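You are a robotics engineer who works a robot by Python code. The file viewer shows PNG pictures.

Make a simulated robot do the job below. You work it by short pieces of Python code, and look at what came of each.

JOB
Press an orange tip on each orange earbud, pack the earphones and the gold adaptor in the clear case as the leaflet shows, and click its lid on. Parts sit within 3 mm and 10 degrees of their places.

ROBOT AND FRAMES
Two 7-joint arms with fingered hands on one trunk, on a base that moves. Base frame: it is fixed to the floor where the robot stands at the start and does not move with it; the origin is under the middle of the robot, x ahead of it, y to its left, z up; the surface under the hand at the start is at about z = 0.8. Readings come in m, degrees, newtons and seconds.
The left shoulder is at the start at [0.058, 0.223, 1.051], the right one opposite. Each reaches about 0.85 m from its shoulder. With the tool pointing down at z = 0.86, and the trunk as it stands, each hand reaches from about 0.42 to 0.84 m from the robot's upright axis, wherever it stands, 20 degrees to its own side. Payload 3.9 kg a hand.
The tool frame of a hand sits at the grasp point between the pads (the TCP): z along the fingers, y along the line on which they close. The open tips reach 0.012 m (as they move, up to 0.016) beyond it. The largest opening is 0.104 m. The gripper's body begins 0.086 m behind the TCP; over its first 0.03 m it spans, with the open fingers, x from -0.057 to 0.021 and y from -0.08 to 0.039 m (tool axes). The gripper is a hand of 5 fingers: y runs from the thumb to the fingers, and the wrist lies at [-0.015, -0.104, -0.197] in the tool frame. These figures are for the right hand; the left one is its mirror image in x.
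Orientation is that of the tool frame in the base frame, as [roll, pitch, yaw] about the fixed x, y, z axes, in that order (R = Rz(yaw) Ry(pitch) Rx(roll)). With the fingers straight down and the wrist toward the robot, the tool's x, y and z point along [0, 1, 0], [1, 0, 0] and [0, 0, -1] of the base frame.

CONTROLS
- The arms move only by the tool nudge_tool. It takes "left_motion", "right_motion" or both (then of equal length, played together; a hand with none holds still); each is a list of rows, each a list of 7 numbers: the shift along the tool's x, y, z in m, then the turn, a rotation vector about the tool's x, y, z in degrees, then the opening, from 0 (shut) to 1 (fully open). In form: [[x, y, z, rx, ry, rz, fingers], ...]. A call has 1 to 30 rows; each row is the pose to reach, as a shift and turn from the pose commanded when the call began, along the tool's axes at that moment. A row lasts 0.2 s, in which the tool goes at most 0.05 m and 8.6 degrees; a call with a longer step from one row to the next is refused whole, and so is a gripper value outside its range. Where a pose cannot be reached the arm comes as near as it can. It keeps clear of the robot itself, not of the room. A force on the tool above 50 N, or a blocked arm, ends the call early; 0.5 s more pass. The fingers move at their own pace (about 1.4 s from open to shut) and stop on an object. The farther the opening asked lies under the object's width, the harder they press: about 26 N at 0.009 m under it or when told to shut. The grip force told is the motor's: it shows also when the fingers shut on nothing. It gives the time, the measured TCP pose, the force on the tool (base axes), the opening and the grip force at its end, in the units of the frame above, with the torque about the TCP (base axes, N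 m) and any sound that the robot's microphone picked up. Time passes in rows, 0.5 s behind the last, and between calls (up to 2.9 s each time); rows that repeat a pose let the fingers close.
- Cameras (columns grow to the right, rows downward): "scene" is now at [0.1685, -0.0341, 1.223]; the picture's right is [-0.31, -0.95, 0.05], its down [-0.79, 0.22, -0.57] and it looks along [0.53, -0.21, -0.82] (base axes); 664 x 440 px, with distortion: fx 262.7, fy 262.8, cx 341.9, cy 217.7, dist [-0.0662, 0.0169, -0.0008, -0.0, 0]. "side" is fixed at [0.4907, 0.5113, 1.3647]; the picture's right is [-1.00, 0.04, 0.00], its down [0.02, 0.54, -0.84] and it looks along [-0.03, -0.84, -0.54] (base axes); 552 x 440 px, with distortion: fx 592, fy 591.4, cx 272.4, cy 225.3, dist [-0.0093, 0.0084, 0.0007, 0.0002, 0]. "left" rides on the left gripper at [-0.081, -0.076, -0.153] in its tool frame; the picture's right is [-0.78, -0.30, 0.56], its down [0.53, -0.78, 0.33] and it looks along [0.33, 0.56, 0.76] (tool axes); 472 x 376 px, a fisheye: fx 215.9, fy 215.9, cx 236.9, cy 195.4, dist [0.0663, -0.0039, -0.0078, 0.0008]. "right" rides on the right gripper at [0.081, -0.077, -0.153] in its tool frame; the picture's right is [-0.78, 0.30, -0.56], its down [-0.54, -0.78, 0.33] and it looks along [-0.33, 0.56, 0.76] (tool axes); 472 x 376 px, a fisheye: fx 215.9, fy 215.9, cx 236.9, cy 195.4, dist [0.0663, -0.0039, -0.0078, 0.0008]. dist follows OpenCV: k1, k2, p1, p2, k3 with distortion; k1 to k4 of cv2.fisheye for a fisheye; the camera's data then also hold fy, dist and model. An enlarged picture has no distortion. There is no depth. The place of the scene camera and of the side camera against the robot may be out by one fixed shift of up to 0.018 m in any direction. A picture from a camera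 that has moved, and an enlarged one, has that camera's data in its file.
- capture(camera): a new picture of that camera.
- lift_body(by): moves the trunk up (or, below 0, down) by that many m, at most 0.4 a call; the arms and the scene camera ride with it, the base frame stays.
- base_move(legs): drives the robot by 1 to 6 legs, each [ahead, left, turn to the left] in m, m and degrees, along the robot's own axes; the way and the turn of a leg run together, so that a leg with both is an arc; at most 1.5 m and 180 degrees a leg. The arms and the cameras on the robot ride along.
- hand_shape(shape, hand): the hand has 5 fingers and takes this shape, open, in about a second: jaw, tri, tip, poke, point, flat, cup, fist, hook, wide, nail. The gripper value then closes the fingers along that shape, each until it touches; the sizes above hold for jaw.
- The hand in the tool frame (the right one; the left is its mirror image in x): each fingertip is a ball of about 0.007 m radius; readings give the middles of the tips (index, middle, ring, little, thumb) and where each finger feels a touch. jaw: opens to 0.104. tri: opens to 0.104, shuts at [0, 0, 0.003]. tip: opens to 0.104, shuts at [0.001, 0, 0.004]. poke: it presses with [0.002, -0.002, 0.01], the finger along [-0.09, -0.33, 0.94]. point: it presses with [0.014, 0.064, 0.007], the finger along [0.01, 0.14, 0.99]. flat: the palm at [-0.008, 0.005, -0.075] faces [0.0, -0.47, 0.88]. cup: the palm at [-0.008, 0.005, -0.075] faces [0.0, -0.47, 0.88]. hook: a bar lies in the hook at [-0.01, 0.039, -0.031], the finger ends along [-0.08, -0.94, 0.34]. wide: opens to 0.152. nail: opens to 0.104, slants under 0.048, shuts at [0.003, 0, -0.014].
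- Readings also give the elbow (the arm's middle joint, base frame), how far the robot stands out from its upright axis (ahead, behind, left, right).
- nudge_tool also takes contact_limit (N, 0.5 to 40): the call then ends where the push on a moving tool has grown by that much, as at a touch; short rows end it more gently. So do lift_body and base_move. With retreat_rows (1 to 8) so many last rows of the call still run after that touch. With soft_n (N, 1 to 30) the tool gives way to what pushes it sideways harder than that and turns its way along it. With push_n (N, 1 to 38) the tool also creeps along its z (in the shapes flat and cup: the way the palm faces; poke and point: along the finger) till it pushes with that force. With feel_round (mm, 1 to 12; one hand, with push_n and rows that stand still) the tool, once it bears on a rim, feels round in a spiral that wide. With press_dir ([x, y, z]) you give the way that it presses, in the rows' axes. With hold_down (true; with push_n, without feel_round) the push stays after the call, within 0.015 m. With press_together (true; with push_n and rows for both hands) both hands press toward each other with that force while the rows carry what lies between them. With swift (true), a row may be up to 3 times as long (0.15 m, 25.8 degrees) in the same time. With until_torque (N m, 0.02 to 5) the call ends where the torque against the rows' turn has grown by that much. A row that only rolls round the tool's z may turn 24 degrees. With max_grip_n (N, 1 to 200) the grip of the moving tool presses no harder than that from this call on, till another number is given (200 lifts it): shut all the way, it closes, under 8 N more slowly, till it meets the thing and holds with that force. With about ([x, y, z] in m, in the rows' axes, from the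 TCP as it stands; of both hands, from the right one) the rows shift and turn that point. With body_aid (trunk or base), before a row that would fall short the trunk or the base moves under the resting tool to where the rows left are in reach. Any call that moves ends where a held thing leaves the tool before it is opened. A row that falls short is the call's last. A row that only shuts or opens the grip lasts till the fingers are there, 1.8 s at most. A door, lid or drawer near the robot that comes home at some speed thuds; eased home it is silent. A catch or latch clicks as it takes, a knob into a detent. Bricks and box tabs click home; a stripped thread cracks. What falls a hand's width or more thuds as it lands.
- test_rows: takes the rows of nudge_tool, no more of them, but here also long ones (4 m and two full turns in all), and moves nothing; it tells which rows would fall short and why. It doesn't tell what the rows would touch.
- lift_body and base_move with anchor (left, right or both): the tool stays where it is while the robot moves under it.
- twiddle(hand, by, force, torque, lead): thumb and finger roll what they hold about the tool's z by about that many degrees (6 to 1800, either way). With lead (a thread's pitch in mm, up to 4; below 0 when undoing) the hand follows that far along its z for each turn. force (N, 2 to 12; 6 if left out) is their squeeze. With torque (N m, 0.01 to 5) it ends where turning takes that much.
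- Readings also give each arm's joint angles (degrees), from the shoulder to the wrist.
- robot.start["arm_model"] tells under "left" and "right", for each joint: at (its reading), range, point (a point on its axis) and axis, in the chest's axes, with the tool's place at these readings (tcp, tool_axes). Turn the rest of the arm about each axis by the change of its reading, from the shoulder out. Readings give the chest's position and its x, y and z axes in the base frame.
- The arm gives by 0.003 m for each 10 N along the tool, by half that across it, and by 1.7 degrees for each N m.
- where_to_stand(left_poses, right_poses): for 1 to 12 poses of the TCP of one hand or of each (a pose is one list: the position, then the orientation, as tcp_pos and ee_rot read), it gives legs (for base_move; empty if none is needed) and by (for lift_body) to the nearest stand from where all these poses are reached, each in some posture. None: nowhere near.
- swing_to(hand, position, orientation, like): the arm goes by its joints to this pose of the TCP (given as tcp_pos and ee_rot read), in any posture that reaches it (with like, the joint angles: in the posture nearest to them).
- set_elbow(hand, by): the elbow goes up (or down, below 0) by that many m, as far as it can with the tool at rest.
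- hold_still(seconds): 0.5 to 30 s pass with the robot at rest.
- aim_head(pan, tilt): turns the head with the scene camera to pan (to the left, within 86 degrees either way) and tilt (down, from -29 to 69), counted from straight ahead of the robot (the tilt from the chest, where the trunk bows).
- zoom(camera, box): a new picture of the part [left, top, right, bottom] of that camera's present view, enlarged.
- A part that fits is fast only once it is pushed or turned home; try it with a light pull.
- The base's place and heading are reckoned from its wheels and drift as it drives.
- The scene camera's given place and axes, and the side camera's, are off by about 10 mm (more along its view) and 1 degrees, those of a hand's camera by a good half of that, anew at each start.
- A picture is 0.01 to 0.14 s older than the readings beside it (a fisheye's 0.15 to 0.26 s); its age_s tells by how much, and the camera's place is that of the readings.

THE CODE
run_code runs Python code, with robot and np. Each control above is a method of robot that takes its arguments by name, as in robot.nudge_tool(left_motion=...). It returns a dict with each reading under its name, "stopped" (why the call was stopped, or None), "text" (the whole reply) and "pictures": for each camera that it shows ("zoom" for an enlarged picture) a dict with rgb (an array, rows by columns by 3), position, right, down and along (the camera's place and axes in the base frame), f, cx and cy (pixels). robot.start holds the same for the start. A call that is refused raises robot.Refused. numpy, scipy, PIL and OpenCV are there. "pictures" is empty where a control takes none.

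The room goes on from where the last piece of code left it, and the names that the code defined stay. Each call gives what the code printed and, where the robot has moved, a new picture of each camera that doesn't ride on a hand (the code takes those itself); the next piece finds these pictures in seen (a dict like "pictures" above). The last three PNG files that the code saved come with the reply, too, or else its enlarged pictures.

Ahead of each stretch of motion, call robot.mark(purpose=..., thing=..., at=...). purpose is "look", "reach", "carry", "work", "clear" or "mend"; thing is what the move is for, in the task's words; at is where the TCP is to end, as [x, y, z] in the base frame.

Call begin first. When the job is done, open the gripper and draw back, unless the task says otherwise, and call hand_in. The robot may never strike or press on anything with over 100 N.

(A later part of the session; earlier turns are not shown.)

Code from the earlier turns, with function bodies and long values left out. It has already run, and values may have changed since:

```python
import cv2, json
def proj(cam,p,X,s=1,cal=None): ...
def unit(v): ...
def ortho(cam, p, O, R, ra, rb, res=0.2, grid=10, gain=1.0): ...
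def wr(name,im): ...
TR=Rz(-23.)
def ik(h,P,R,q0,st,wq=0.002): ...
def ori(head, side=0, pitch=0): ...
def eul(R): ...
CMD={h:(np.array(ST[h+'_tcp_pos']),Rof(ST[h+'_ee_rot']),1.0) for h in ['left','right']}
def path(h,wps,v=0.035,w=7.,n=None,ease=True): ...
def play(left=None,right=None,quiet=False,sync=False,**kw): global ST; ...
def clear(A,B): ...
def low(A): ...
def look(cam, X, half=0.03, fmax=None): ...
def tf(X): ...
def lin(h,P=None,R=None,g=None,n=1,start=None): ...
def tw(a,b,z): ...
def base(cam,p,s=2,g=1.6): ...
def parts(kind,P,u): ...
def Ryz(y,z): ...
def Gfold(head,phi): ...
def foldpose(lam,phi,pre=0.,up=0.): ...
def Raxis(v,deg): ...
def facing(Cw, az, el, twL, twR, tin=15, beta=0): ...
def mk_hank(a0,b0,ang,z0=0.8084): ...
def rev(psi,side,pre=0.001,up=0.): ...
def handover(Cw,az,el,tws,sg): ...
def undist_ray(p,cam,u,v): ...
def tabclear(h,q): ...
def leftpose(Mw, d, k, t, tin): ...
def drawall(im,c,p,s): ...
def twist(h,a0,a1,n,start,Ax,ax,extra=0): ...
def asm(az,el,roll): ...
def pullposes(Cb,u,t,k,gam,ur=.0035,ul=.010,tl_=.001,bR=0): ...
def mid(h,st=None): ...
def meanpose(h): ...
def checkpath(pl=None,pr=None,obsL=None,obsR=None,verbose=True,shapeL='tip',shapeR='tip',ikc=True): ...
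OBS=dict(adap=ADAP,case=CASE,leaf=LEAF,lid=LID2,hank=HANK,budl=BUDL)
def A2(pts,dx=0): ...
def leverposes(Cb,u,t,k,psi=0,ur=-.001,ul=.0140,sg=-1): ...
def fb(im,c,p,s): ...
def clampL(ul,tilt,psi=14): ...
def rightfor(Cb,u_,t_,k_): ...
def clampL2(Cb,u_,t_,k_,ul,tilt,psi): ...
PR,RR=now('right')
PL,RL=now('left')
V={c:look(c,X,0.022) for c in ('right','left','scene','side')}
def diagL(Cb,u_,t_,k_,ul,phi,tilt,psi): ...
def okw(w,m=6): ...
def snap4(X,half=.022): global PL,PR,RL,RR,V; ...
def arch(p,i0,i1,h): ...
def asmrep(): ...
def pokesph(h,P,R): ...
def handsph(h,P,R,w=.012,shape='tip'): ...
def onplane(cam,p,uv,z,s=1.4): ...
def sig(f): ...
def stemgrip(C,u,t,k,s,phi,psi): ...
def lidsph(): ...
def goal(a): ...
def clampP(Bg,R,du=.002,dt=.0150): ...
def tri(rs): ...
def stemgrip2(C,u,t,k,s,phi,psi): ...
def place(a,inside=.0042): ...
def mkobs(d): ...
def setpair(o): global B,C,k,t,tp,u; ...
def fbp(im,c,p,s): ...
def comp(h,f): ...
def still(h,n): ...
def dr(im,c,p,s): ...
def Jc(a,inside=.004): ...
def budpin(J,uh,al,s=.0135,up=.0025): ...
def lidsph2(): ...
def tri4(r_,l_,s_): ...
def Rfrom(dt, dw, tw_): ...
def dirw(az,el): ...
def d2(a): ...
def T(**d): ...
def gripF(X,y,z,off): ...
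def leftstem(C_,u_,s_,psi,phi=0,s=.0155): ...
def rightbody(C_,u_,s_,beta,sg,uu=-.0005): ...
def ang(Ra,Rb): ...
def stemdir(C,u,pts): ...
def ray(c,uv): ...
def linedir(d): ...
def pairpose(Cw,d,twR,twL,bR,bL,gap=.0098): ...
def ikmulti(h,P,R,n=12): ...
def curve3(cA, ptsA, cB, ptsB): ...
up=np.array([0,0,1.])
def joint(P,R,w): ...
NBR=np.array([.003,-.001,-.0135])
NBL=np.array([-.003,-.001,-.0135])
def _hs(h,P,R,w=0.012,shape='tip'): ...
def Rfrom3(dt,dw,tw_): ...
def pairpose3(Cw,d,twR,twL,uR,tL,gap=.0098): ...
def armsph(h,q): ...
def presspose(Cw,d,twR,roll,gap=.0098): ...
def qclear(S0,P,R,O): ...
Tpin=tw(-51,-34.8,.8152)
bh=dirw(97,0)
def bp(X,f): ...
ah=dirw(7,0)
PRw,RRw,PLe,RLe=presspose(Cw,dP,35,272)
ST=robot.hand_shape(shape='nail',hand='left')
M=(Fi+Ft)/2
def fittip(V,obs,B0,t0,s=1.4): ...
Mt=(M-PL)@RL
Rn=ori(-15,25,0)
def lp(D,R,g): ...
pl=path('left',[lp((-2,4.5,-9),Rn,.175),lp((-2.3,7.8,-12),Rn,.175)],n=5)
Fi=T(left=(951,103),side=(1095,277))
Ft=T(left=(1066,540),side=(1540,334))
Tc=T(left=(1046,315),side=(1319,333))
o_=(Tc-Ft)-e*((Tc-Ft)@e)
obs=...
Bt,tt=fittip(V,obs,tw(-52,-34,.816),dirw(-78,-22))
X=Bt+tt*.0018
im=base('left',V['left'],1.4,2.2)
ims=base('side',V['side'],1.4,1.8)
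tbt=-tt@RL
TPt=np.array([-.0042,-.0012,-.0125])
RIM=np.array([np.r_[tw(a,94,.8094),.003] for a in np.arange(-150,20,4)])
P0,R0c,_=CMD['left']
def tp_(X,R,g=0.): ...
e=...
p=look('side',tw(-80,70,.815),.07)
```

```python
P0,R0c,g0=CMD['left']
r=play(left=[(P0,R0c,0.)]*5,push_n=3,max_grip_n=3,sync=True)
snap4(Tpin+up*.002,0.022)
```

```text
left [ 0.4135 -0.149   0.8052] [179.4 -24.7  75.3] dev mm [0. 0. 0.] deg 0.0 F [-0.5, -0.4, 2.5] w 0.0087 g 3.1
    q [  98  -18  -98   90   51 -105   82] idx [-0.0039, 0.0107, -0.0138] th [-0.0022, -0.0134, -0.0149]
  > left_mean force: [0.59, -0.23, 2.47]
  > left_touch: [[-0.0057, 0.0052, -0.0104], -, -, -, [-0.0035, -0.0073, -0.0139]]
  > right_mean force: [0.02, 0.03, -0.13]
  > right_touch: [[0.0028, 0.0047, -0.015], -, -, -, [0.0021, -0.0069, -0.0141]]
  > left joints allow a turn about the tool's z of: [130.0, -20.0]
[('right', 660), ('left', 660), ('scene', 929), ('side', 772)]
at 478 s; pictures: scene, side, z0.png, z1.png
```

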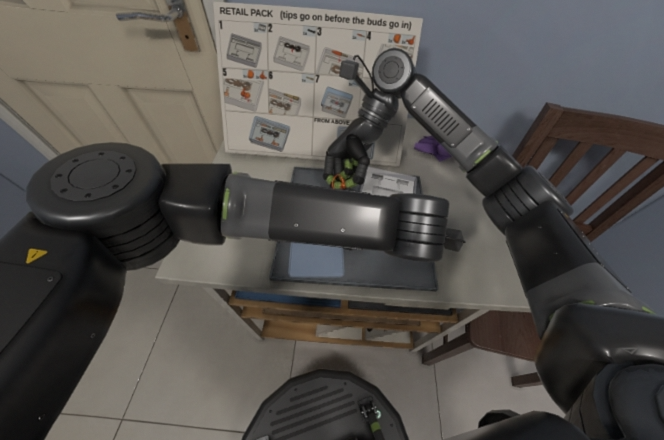

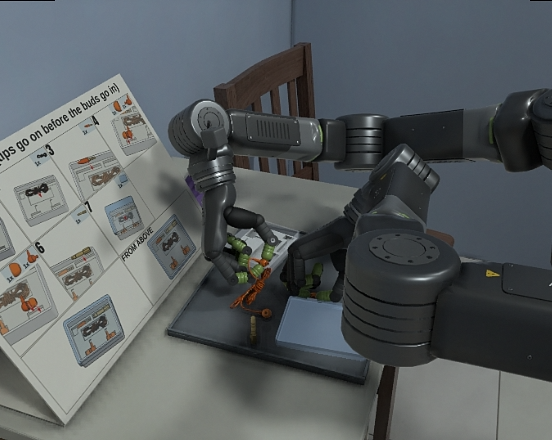

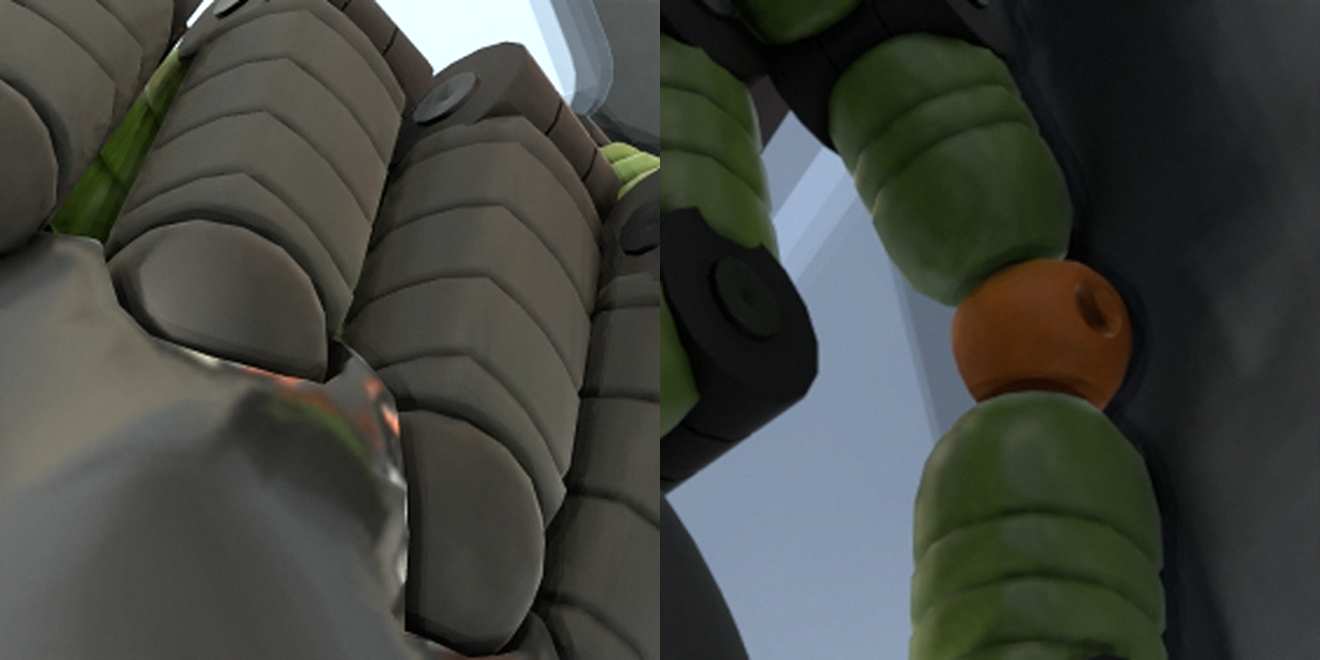

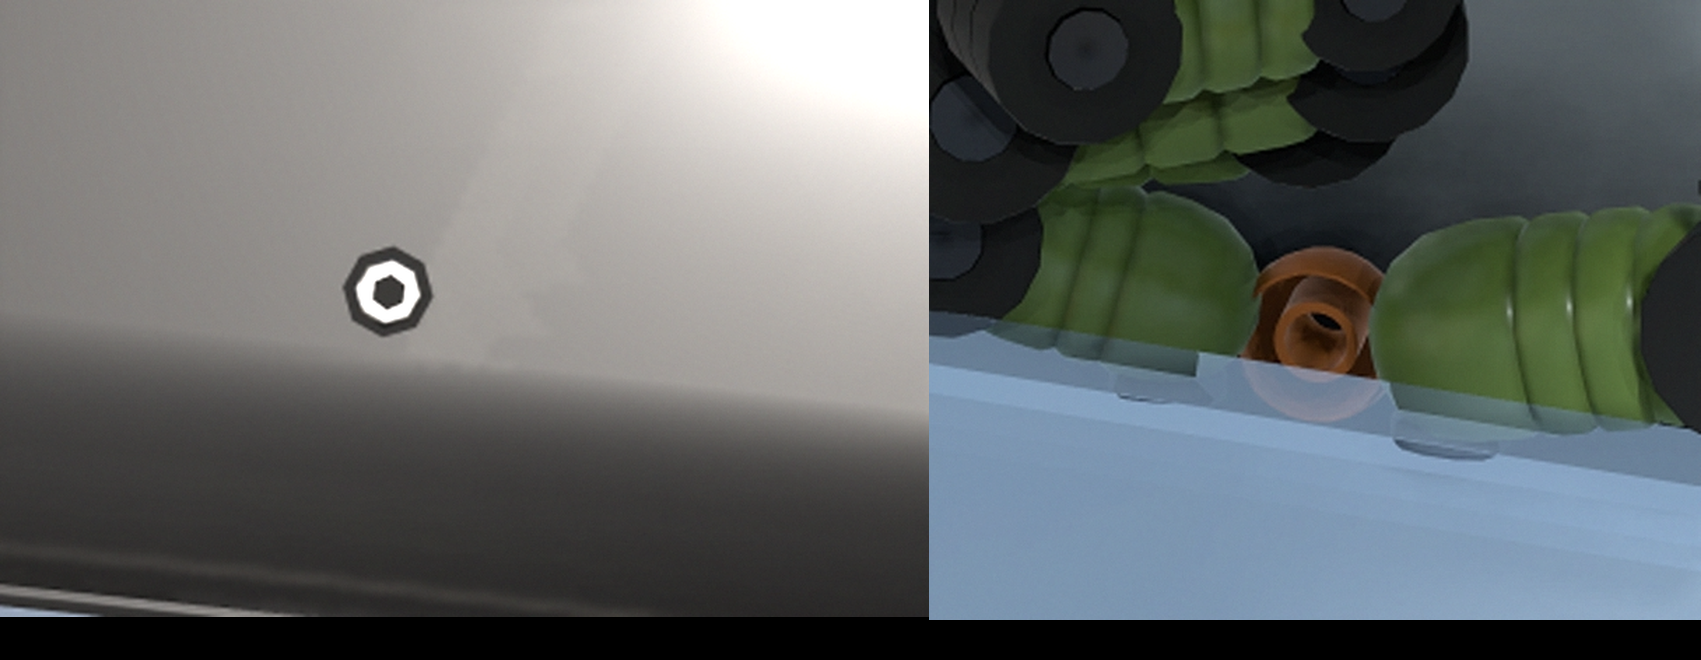

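```python
P0,R0c,_=CMD['left'];C0=P0+R0c@TPt
Rs=ori(-14,-52,0);Xs=tw(-80,50,.8203+.0065+.0105)
pl=path('left',[tp_(C0+up*.016-bh*.002-ah*.002,R0c),tp_(tw(-66,-20,.838),ori(-15,8,0)),tp_(tw(-77,25,.842),ori(-14,-30,0)),tp_(Xs,Rs)],v=.03,w=7,n=16)
O3=dict(OBS,rim=RIM)
w_=checkpath(pl,None,O3,O3,shapeL='nail',shapeR='nail')
print([float(clear(handsph('left',*p[:2],.009,'nail'),OBS['lid'])[0]) for p in pl],max(ang(pl[i][1],pl[i+1][1]) for i in range(15)))
```

```text
16 rows {'l-adap': (24.5, 14), 'l-case': (39.4, 0), 'l-leaf': (150.3, 0), 'l-lid': (8.6, 0), 'l-hank': (33.0, 0), 'l-budl': (34.0, 7), 'l-rim': (4.3, 15), 'l-low': (3.7, 15), 'l-ikerr': (-0.0, 15), 'l-margin': (3.9, 0), 'l-tab': (90.0, 15), 'hands': (15.5, 0)} {'left': [60, 35, -68, 123, 40, -47, 89], 'right': [74, 37, -49, 79, 100, -104, 25]}
[8.6, 10.9, 12.5, 13.6, 14.6, 15.5, 16.1, 16.6, 16.9, 16.8, 16.4, 15.9, 14.9, 13.6, 12.1, 10.5] 5.403651930217409
at 478 s; pictures: none, as the robot has not moved
```

```python
robot.mark(purpose='mend',thing='second orange tip, stood on its base for a grasp from above',at=pl[-1][0].tolist())
r=play(left=pl)
snap4(Xs-up*.003,0.025)
```

```text
left [ 0.4172 -0.0736  0.8251] [-179.9   52.1   76.5] dev mm [-0.4  1.3 -1.2] deg 0.4 F [0.9, 0.8, -0.3] w 0.0074 g 2.8
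    q [ 67  37 -76 124  36 -43  97] idx [-0.0046, 0.0091, -0.0137] th [-0.0039, -0.0125, -0.0149]
  > left_touch: [[-0.0038, 0.0042, -0.0127], -, -, -, [-0.0038, -0.0066, -0.0138]]
  > right_touch: [[0.0031, 0.0054, -0.0157], -, -, -, [0.0029, -0.0069, -0.0136]]
  > left joints allow a turn about the tool's z of: [360.0, -110.0]
[('right', 660), ('left', 660), ('scene', 929), ('side', 772)]
at 483 s; pictures: scene, side, z0.png, z1.png
```

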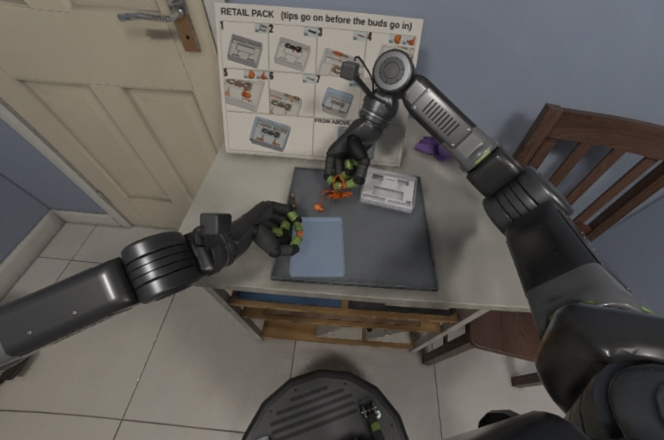

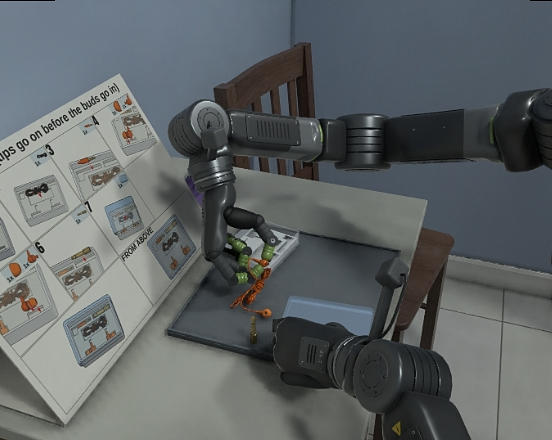

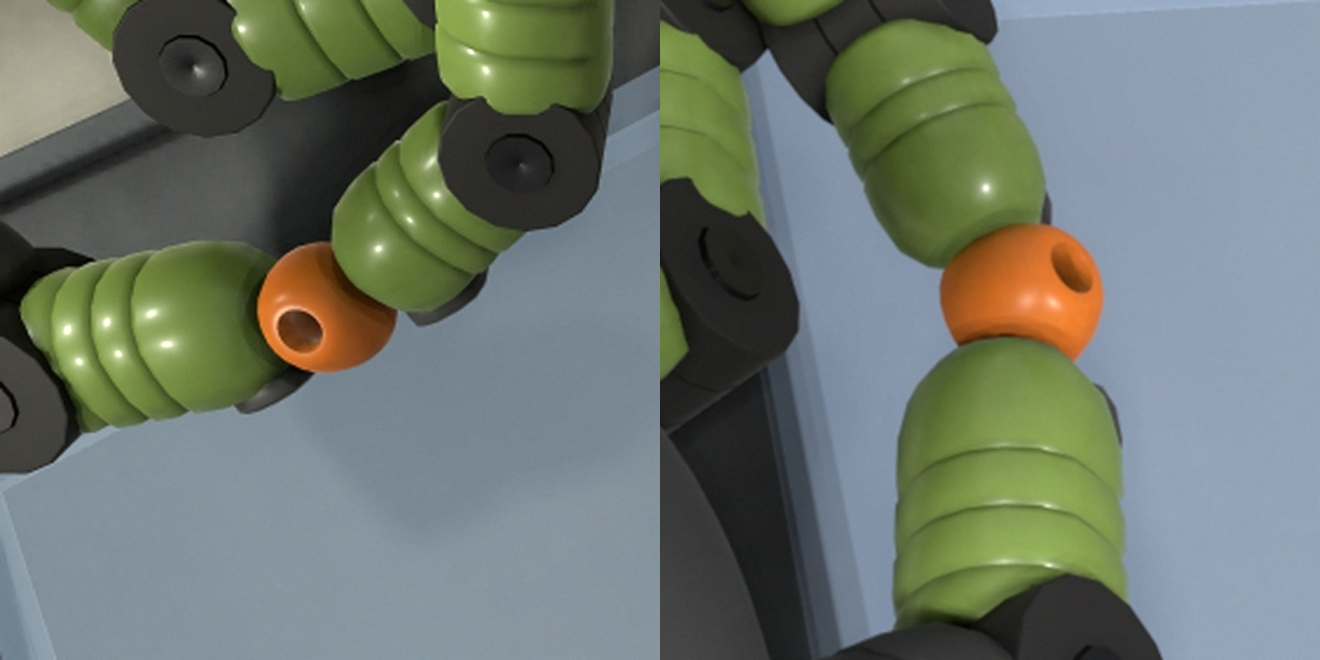

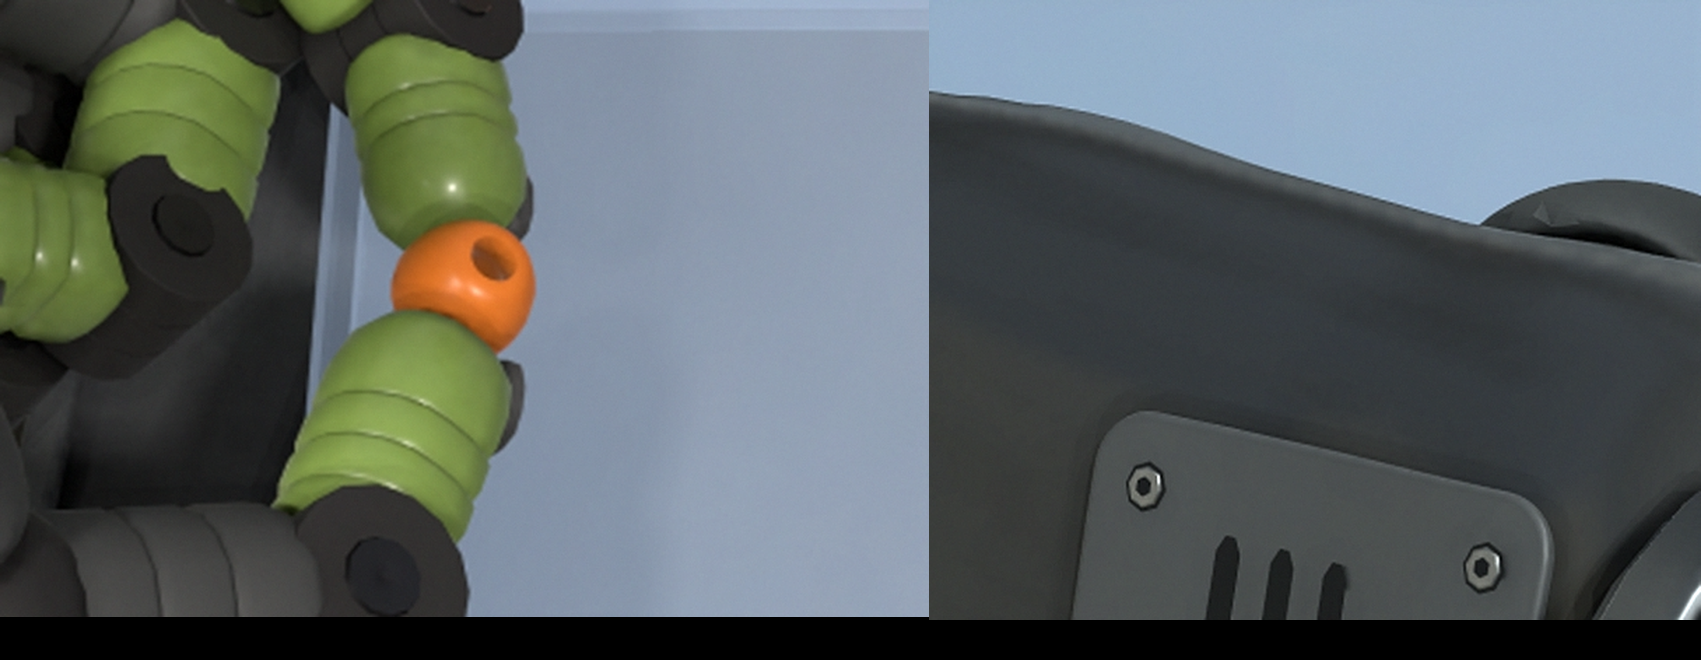

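```python
H=T(right=(299,330),left=(1073,266),scene=(493,258))
Tc=T(right=(326,307),left=(1022,298),scene=(464,287))
d_=unit(H-Tc);print('axis',TR.T@d_,'theta',np.degrees(np.arcsin(d_[2])),np.linalg.norm(H-Tc),'centre in tool',(Tc-PL)@RL*1e3)
print(tf(onplane('scene',V['scene'],(322,200),.8203)),tf(onplane('scene',V['scene'],(308,400),.8203)))
```

```text
[-79.5  47.4  28.3] [-0.2  1.9 -1.5 -0.3 -0.4 -0.5]
[-79.6  50.3  23.4] [-0.2  1.9 -1.5 -0.2 -0.4 -0.6]
axis [ 0.0213 -0.5004  0.8655] theta 59.94376733508096 0.005619920021147909 centre in tool [ -4.9442  -1.2084 -12.4477]
[-62.1  67.5   6.3] [-83.3  64.6   6.3]
at 483 s; pictures: none, as the robot has not moved
```

```python
P0,R0c,_=CMD['left'];C0=P0+R0c@TPt
Rs=ori(-14,-49,0)
pl=path('left',[tp_(C0-up*.009,Rs)],n=4)
r=play(left=pl,contact_limit=3)
P0,R0c,_=CMD['left']
if r['stopped']: P0=P0+up*.0005
r=play(left=[(P0,R0c,.2)]*3)
snap4(tw(-80,52,.826),0.025)
```

```text
left [ 0.4177 -0.0726  0.8193] [-180.    50.1   75.9] dev mm [0. 0. 0.] deg 0.0 F [0.3, 0.0, 0.8] w 0.0074 g 2.5
    q [ 68  37 -77 124  37 -44  96] idx [-0.0046, 0.0091, -0.0137] th [-0.0039, -0.0125, -0.0149]
  > left_touch: [[-0.0038, 0.0046, -0.0129], -, -, -, [-0.0043, -0.007, -0.0136]]
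  > right_touch: [[0.003, 0.005, -0.0155], -, -, -, [0.0025, -0.007, -0.0144]]
  > left joints allow a turn about the tool's z of: [360.0, -110.0]
  > stopped in row 4 (left hand): the force on the tool changed by as much as was asked; the commanded pose now lies on the row's line, as far along as the tool got
STOPPED stopped in row 4 (left hand): the force on the tool changed by as much as was asked; the commanded pose now lies on the row's line, as far along as the tool got
left [ 0.4161 -0.0743  0.8204] [-179.9   49.7   76. ] dev mm [-1.6 -1.7  0.6] deg 0.4 F [-0.2, -0.1, 0.8] w 0.0204 g 0.1
    q [ 68  36 -77 124  37 -45  96] idx [-0.0031, 0.0173, -0.0146] th [-0.0026, -0.0185, -0.0155]
  > left_mean force: [-0.47, 0.05, 0.09]
  > right_mean force: [0.3, 0.34, 0.19]
  > right_touch: [[0.0031, 0.0051, -0.0148], -, -, -, [0.0026, -0.0077, -0.0145]]
  > left joints allow a turn about the tool's z of: [360.0, -110.0]
[('right', 660), ('left', 660), ('scene', 929), ('side', 772)]
at 486 s; pictures: scene, side, z0.png, z1.png
```

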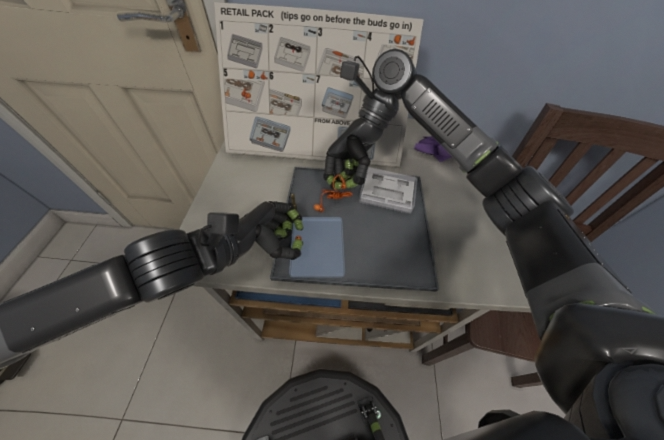

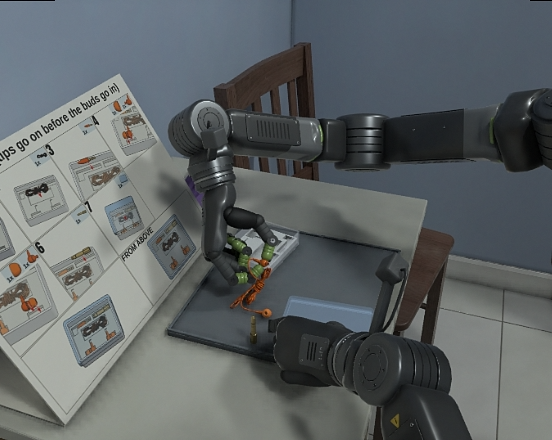

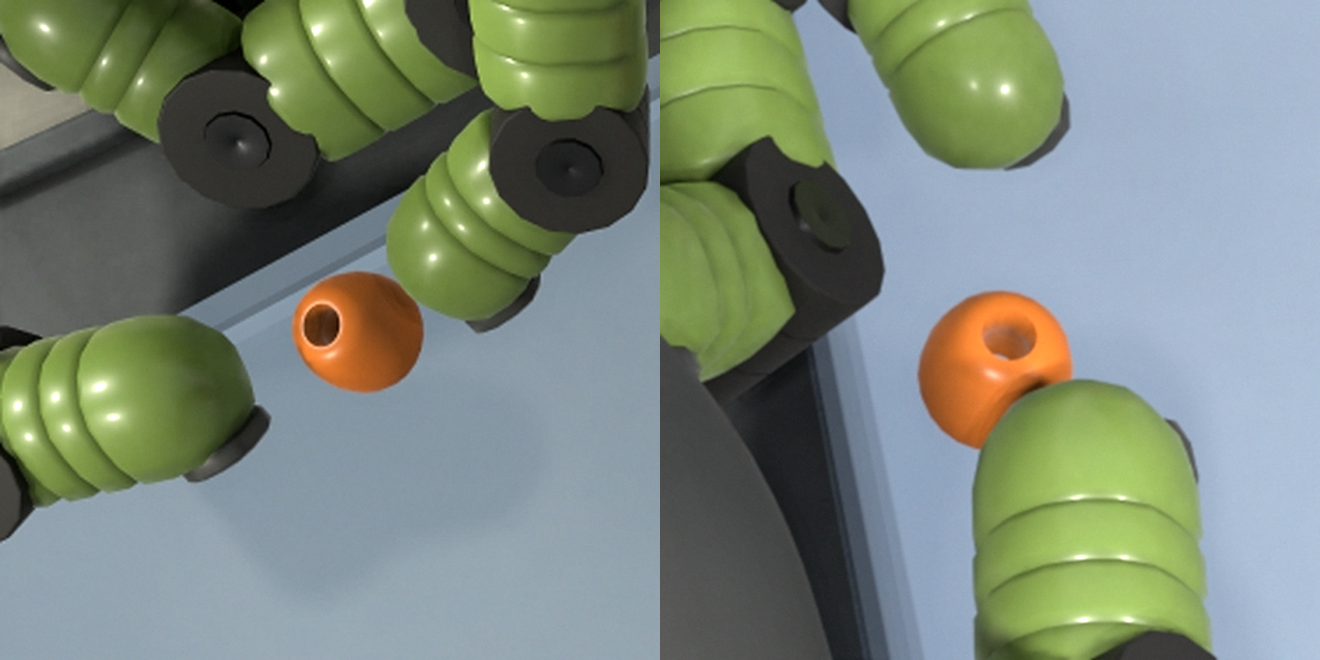

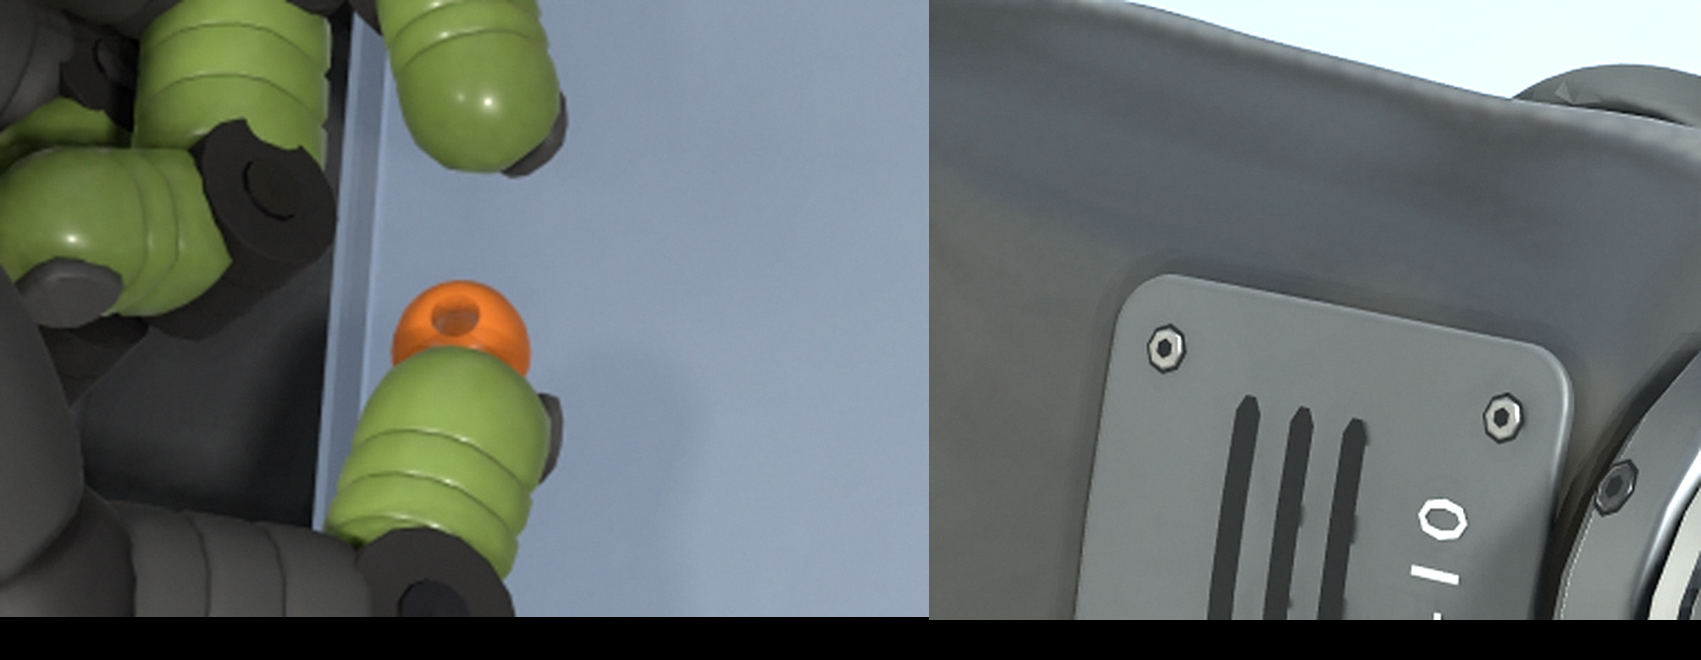

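```python
H=T(right=(321,325),left=(1008,341),scene=(455,317))
Fi=T(right=(455,250),left=(978,85),scene=(480,92))
Ft=T(right=(168,400),left=(1087,488),scene=(451,437))
for nm,X in (('idx',Fi),('th',Ft),('hole',H)): print(nm,np.round((X-PL)@RL*1e3,1))
print(tf(onplane('scene',V['scene'],(455,317),.8203+.0087)),tf(onplane('left',V['left'],(1008-660,341),.8203+.0087)))
qL=np.array(ST['left_joint angles'])
for hd in (-14,-25,-35,-50):
    R=ori(hd,0,0);q,e,er,m=ik('left',tw(-80,52,.8273)-R@NBL,R,qL,ST);print(hd,round(e,1),round(m),q.round(),round(ang(R,RLe)),clear(handsph('left',tw(-80,52,.8273)-R@NBL,R,.02,'nail'),OBS['adap'])[0])
print(eul(RLe),TR.T@RLe)
```

```text
[-81.7  52.8  12.8] [-0.2  1.1 -1.1 -0.6 -0.   0.2]
[-61.4  53.9  18.1] [-0.1  0.7 -0.7 -0.7 -0.1  0.4]
[-96.7  49.4  18.5] [-0.3  0.7 -1.1 -0.2  0.4 -0. ]
idx [ -3.3  17.4 -14.2]
th [ -2.9 -18.2 -15.4]
hole [  2.   -2.8 -12.4]
[-82.8  52.4  15. ] [-83.4  52.2  15. ]
-14 0.0 27 [ 105.   11. -101.  117.   52.  -83.   98.] 60 19.9
-25 0.0 26 [100.  16. -96. 118.  50. -79.  83.] 61 26.0
-35 0.0 26 [ 96.  19. -92. 118.  50. -74.  70.] 63 29.9
-50 0.0 28 [ 92.  22. -88. 116.  56. -67.  49.] 68 19.3
[125.864   31.4119  57.6453] [[ 0.1387  0.6467  0.75  ]
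 [ 0.8421  0.3215 -0.433 ]
 [-0.5212  0.6916 -0.5   ]]
at 486 s; pictures: none, as the robot has not moved
```

```python
M=(Fi+Ft)/2;Mt=(M-PL)@RL
P0,R0c,_=CMD['left'];dP_=P0-PL
Rv=ori(-14,0,0)
def lp(D,R,g): return (PL+RL@Mt+TR@np.array(D)*1e-3-R@Mt,R,g)
pl=path('left',[lp((-1.3,.5,0),ori(-14,-25,0),.2),lp((-2.65,1.15,-4.5),Rv,.185)],n=9)
robot.mark(purpose='reach',thing='second orange tip',at=pl[-1][0].tolist())
play(left=pl)
r=play(left=still('left',5),push_n=2.5,sync=True)
snap4(tw(-82,52.5,.826),0.022)
```

```text
left [ 0.4194 -0.0623  0.8147] [-179.9   -0.4   76.3] dev mm [ 0.6 -1.   1.6] deg 0.5 F [0.2, 0.5, -0.5] w 0.0204 g 0.1
    q [ 91  12 -89 118  45 -94  89] idx [-0.0031, 0.0173, -0.0146] th [-0.0026, -0.0185, -0.0155]
  > right_touch: [[0.0026, 0.005, -0.0153], -, -, -, [0.0028, -0.0071, -0.0135]]
  > left joints allow a turn about the tool's z of: [240.0, -90.0]
left [ 0.4183 -0.0614  0.8103] [180.   -0.3  76.4] dev mm [0. 0. 0.] deg 0.0 F [0.3, 0.0, 3.6] w 0.0208 g 0.1
    q [ 91  12 -89 118  45 -94  89] idx [-0.0031, 0.0173, -0.0146] th [-0.0026, -0.0185, -0.0155]
  > left_mean force: [0.31, 0.03, 1.07]
  > left_touch: [[-0.0059, 0.0154, -0.0067], -, -, -, [-0.003, -0.0188, -0.0069]]
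  > right_mean force: [0.03, -0.11, -0.16]
  > right_touch: [[0.0023, 0.0054, -0.0156], -, -, -, [0.0034, -0.0071, -0.0147]]
  > left joints allow a turn about the tool's z of: [240.0, -90.0]
[('right', 660), ('left', 660), ('scene', 929), ('side', 772)]
at 490 s; pictures: scene, side, z0.png, z1.png
```

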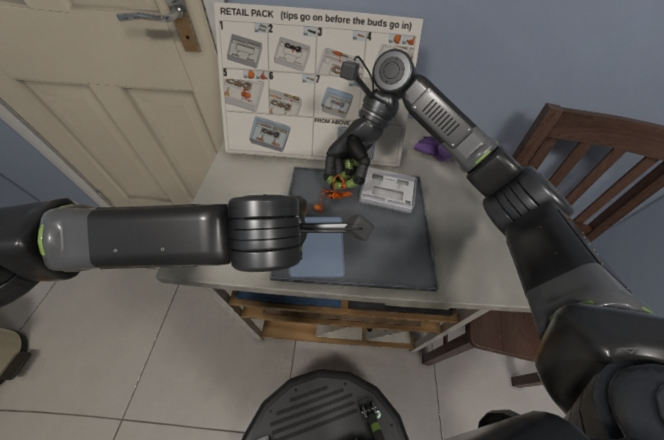

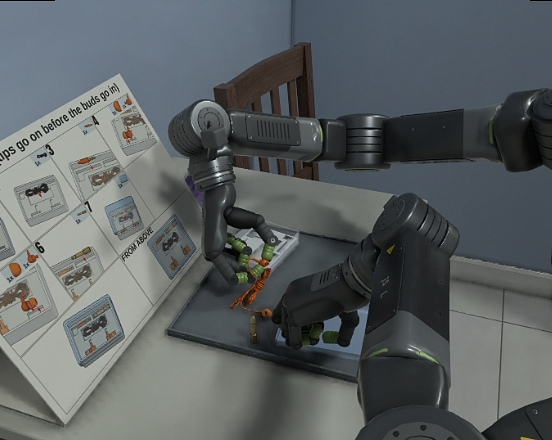

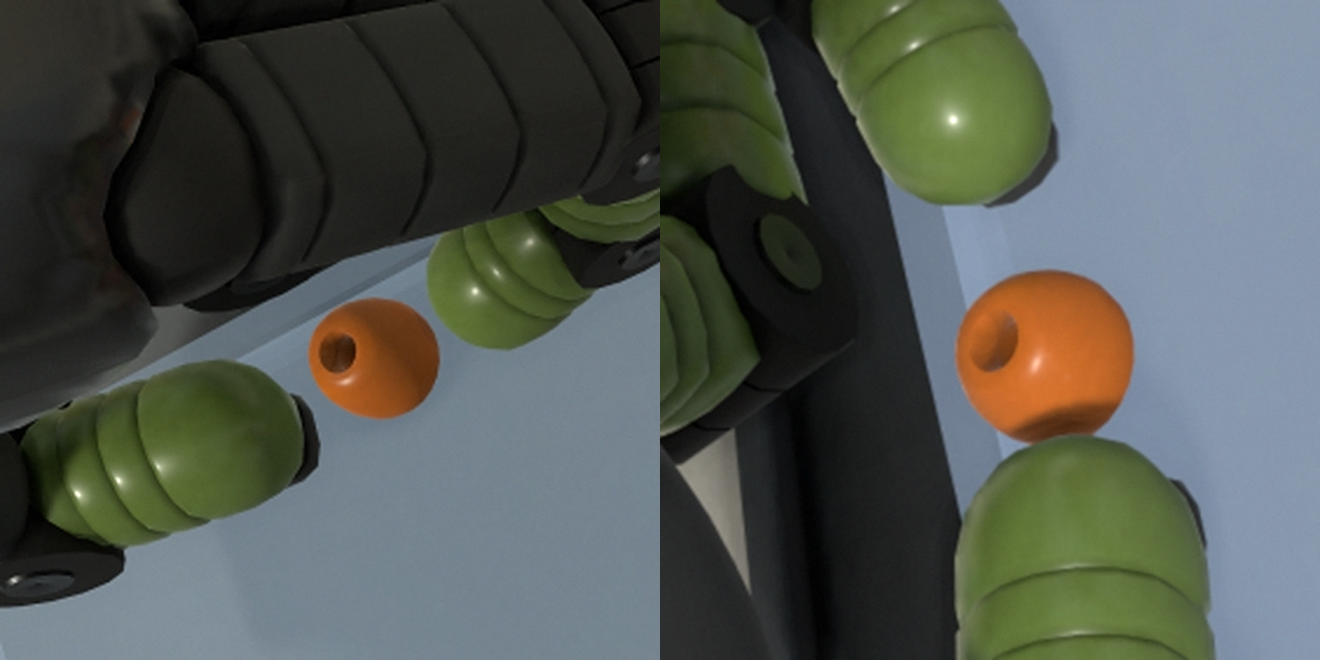

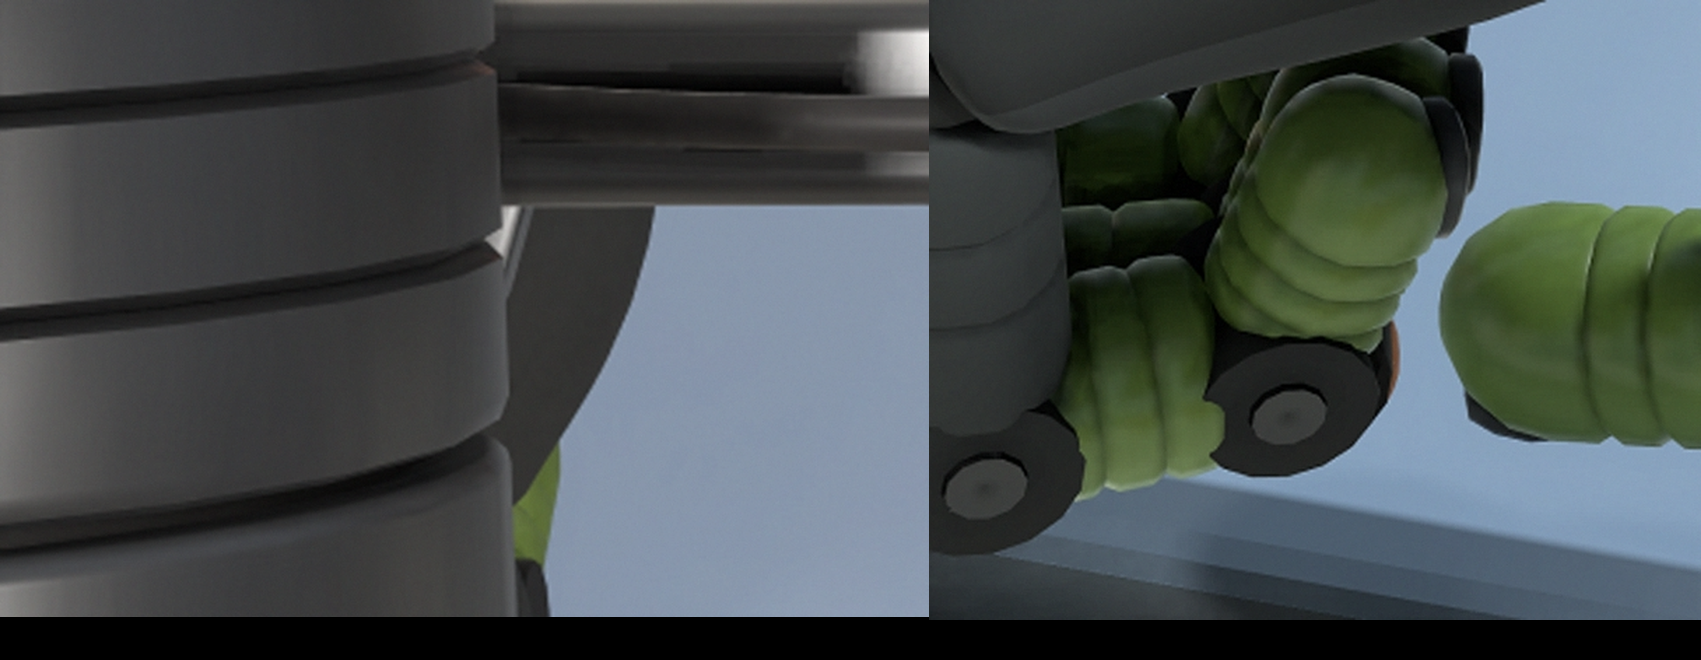

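```python
H=T(right=(337,353),left=(994,340))
Fi=T(right=(497,283),left=(955,109))
Ft=T(right=(222,440),left=(1083,558))
e=unit(Fi-Ft);o_=(H-Ft)-e*((H-Ft)@e);print('hole off line',np.round(o_@RL*1e3,1),'along',((H-(Fi+Ft)/2)@e)*1e3)
dx=float(np.clip((o_@RL)[0],.0008,.0016))
P0,R0c,g0=CMD['left']
P1=P0+R0c[:,0]*(dx+.0002)
pl=lin('left',P1,n=2)+[(P1,R0c,g0)]+[(P1,R0c,0.)]*6
r=play(left=pl,push_n=3,max_grip_n=5,sync=True)
snap4(tw(-82,52.5,.826),0.022)
```

```text
[-82.8  52.2  11.6] [-0.7 -0.9  1.1 -0.5]
[-64.1  53.9  10.3] [-0.8 -0.9  1.2 -0.6]
[-99.   48.   10.7] [-0.8 -0.9  1.2 -0.5]
hole off line [ 1.5  0.  -1. ] along -1.033564241361059
left [ 0.4186 -0.0609  0.8121] [180.   -0.3  76.4] dev mm [0. 0. 0.] deg 0.0 F [0.6, 0.1, 2.8] w 0.0068 g 5.0
    q [ 91  12 -89 118  45 -94  89] idx [-0.0036, 0.0087, -0.014] th [-0.0019, -0.0114, -0.0149]
  > left_mean force: [0.95, -0.37, 3.1]
  > left_touch: [[-0.0042, 0.0049, -0.0087], -, -, -, [-0.0021, -0.0059, -0.0111]]
  > right_mean force: [0.04, -0.07, -0.12]
  > right_touch: [[0.0037, 0.0055, -0.0143], -, -, -, [0.0028, -0.0073, -0.0142]]
  > left joints allow a turn about the tool's z of: [240.0, -90.0]
[('right', 660), ('left', 660), ('scene', 929), ('side', 772)]
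at 492 s; pictures: scene, side, z0.png, z1.png
```

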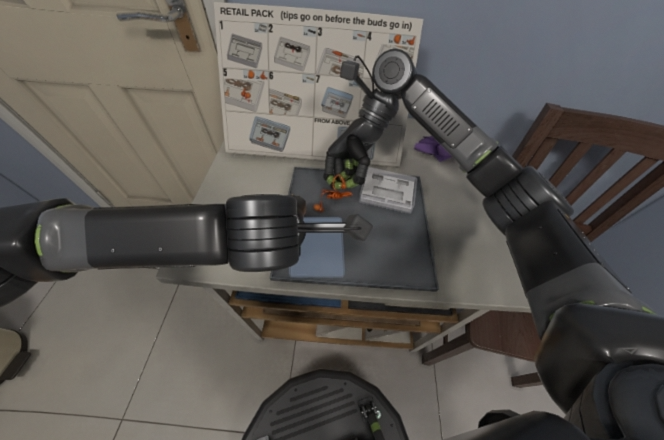

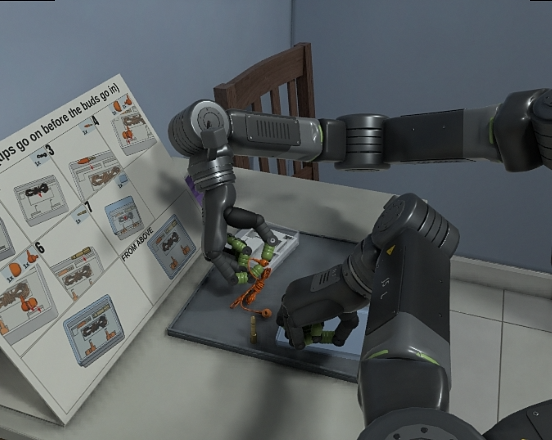

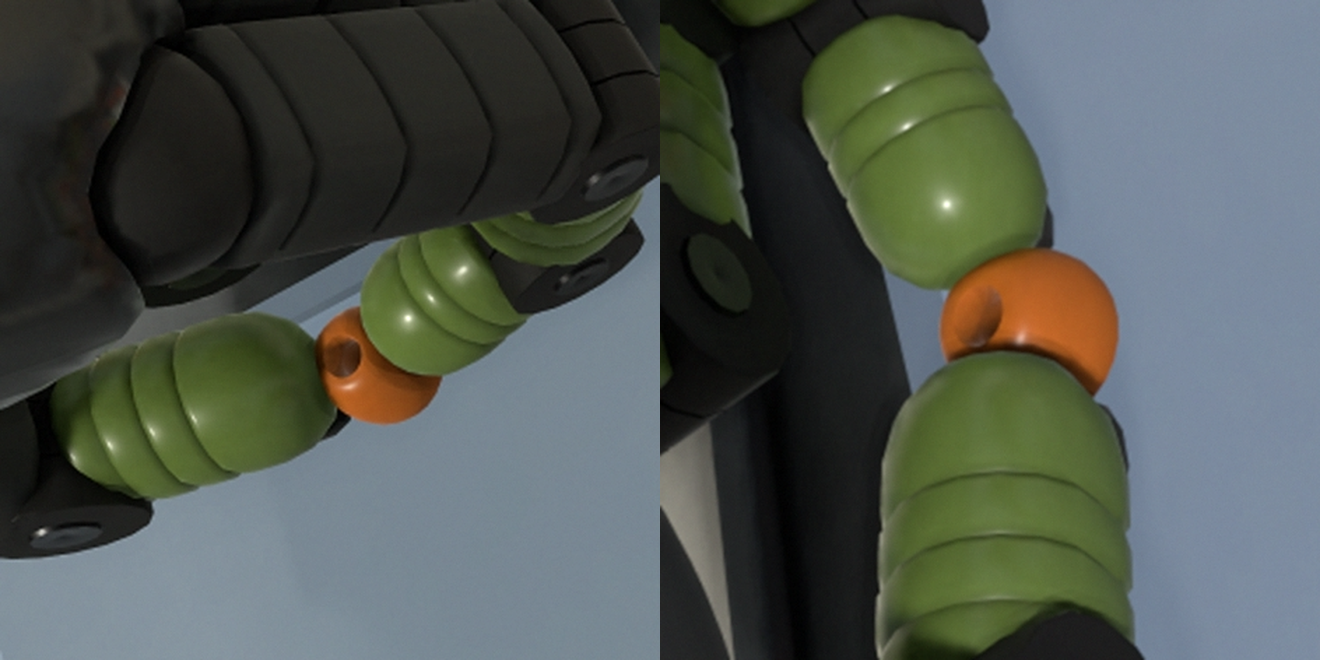

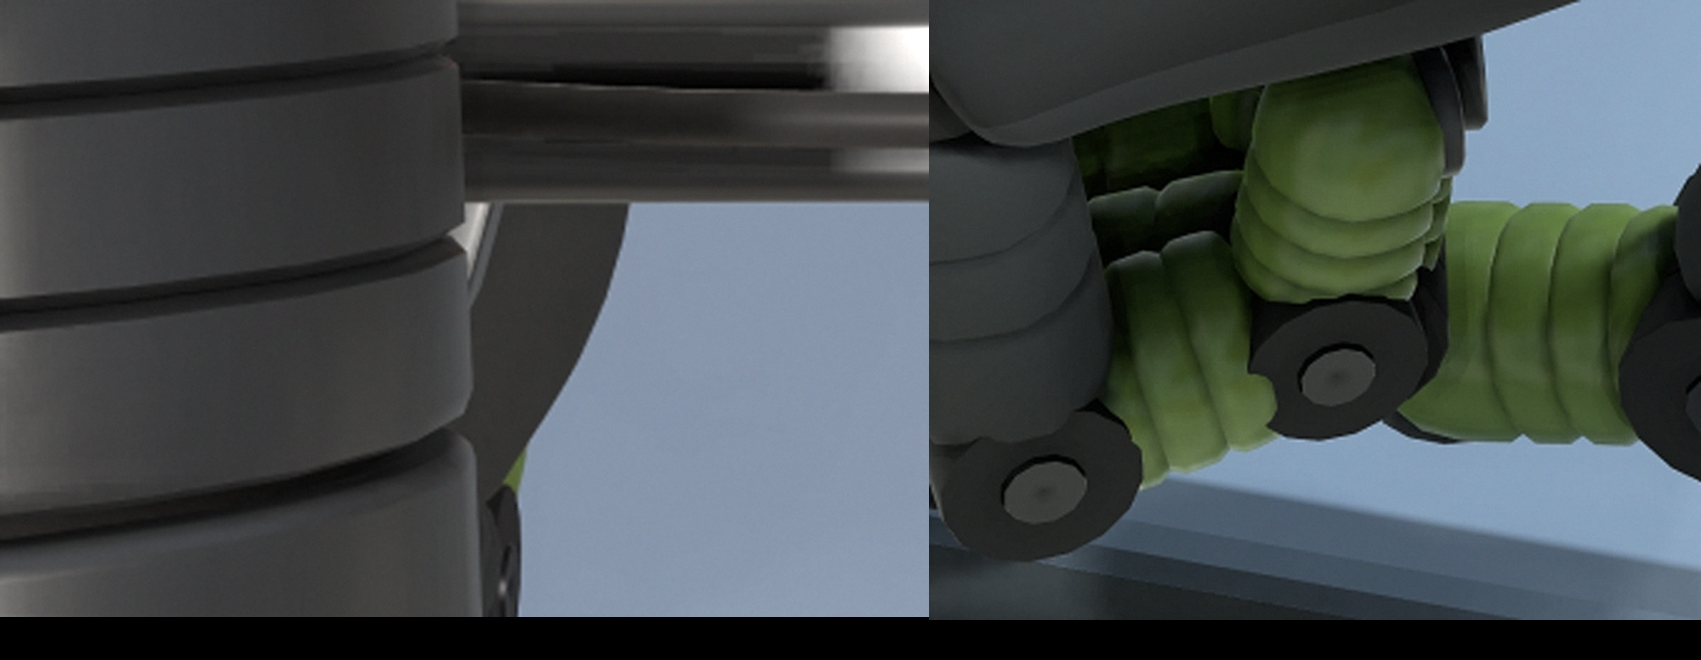

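```python
H=T(right=(343,357),left=(979,317));print('hole in tool',(H-PL)@RL*1e3);HL=(H-PL)@RL
snap4(PR+RR@NBR,0.022)
```

```text
[-81.5  51.7  12.8] [-0.9 -1.1  1.4 -0.6]
hole in tool [ -5.8542  -1.549  -14.9514]
[('right', 660), ('left', 660), ('scene', 929), ('side', 772)]
at 492 s; pictures: z0.png, z1.png
```

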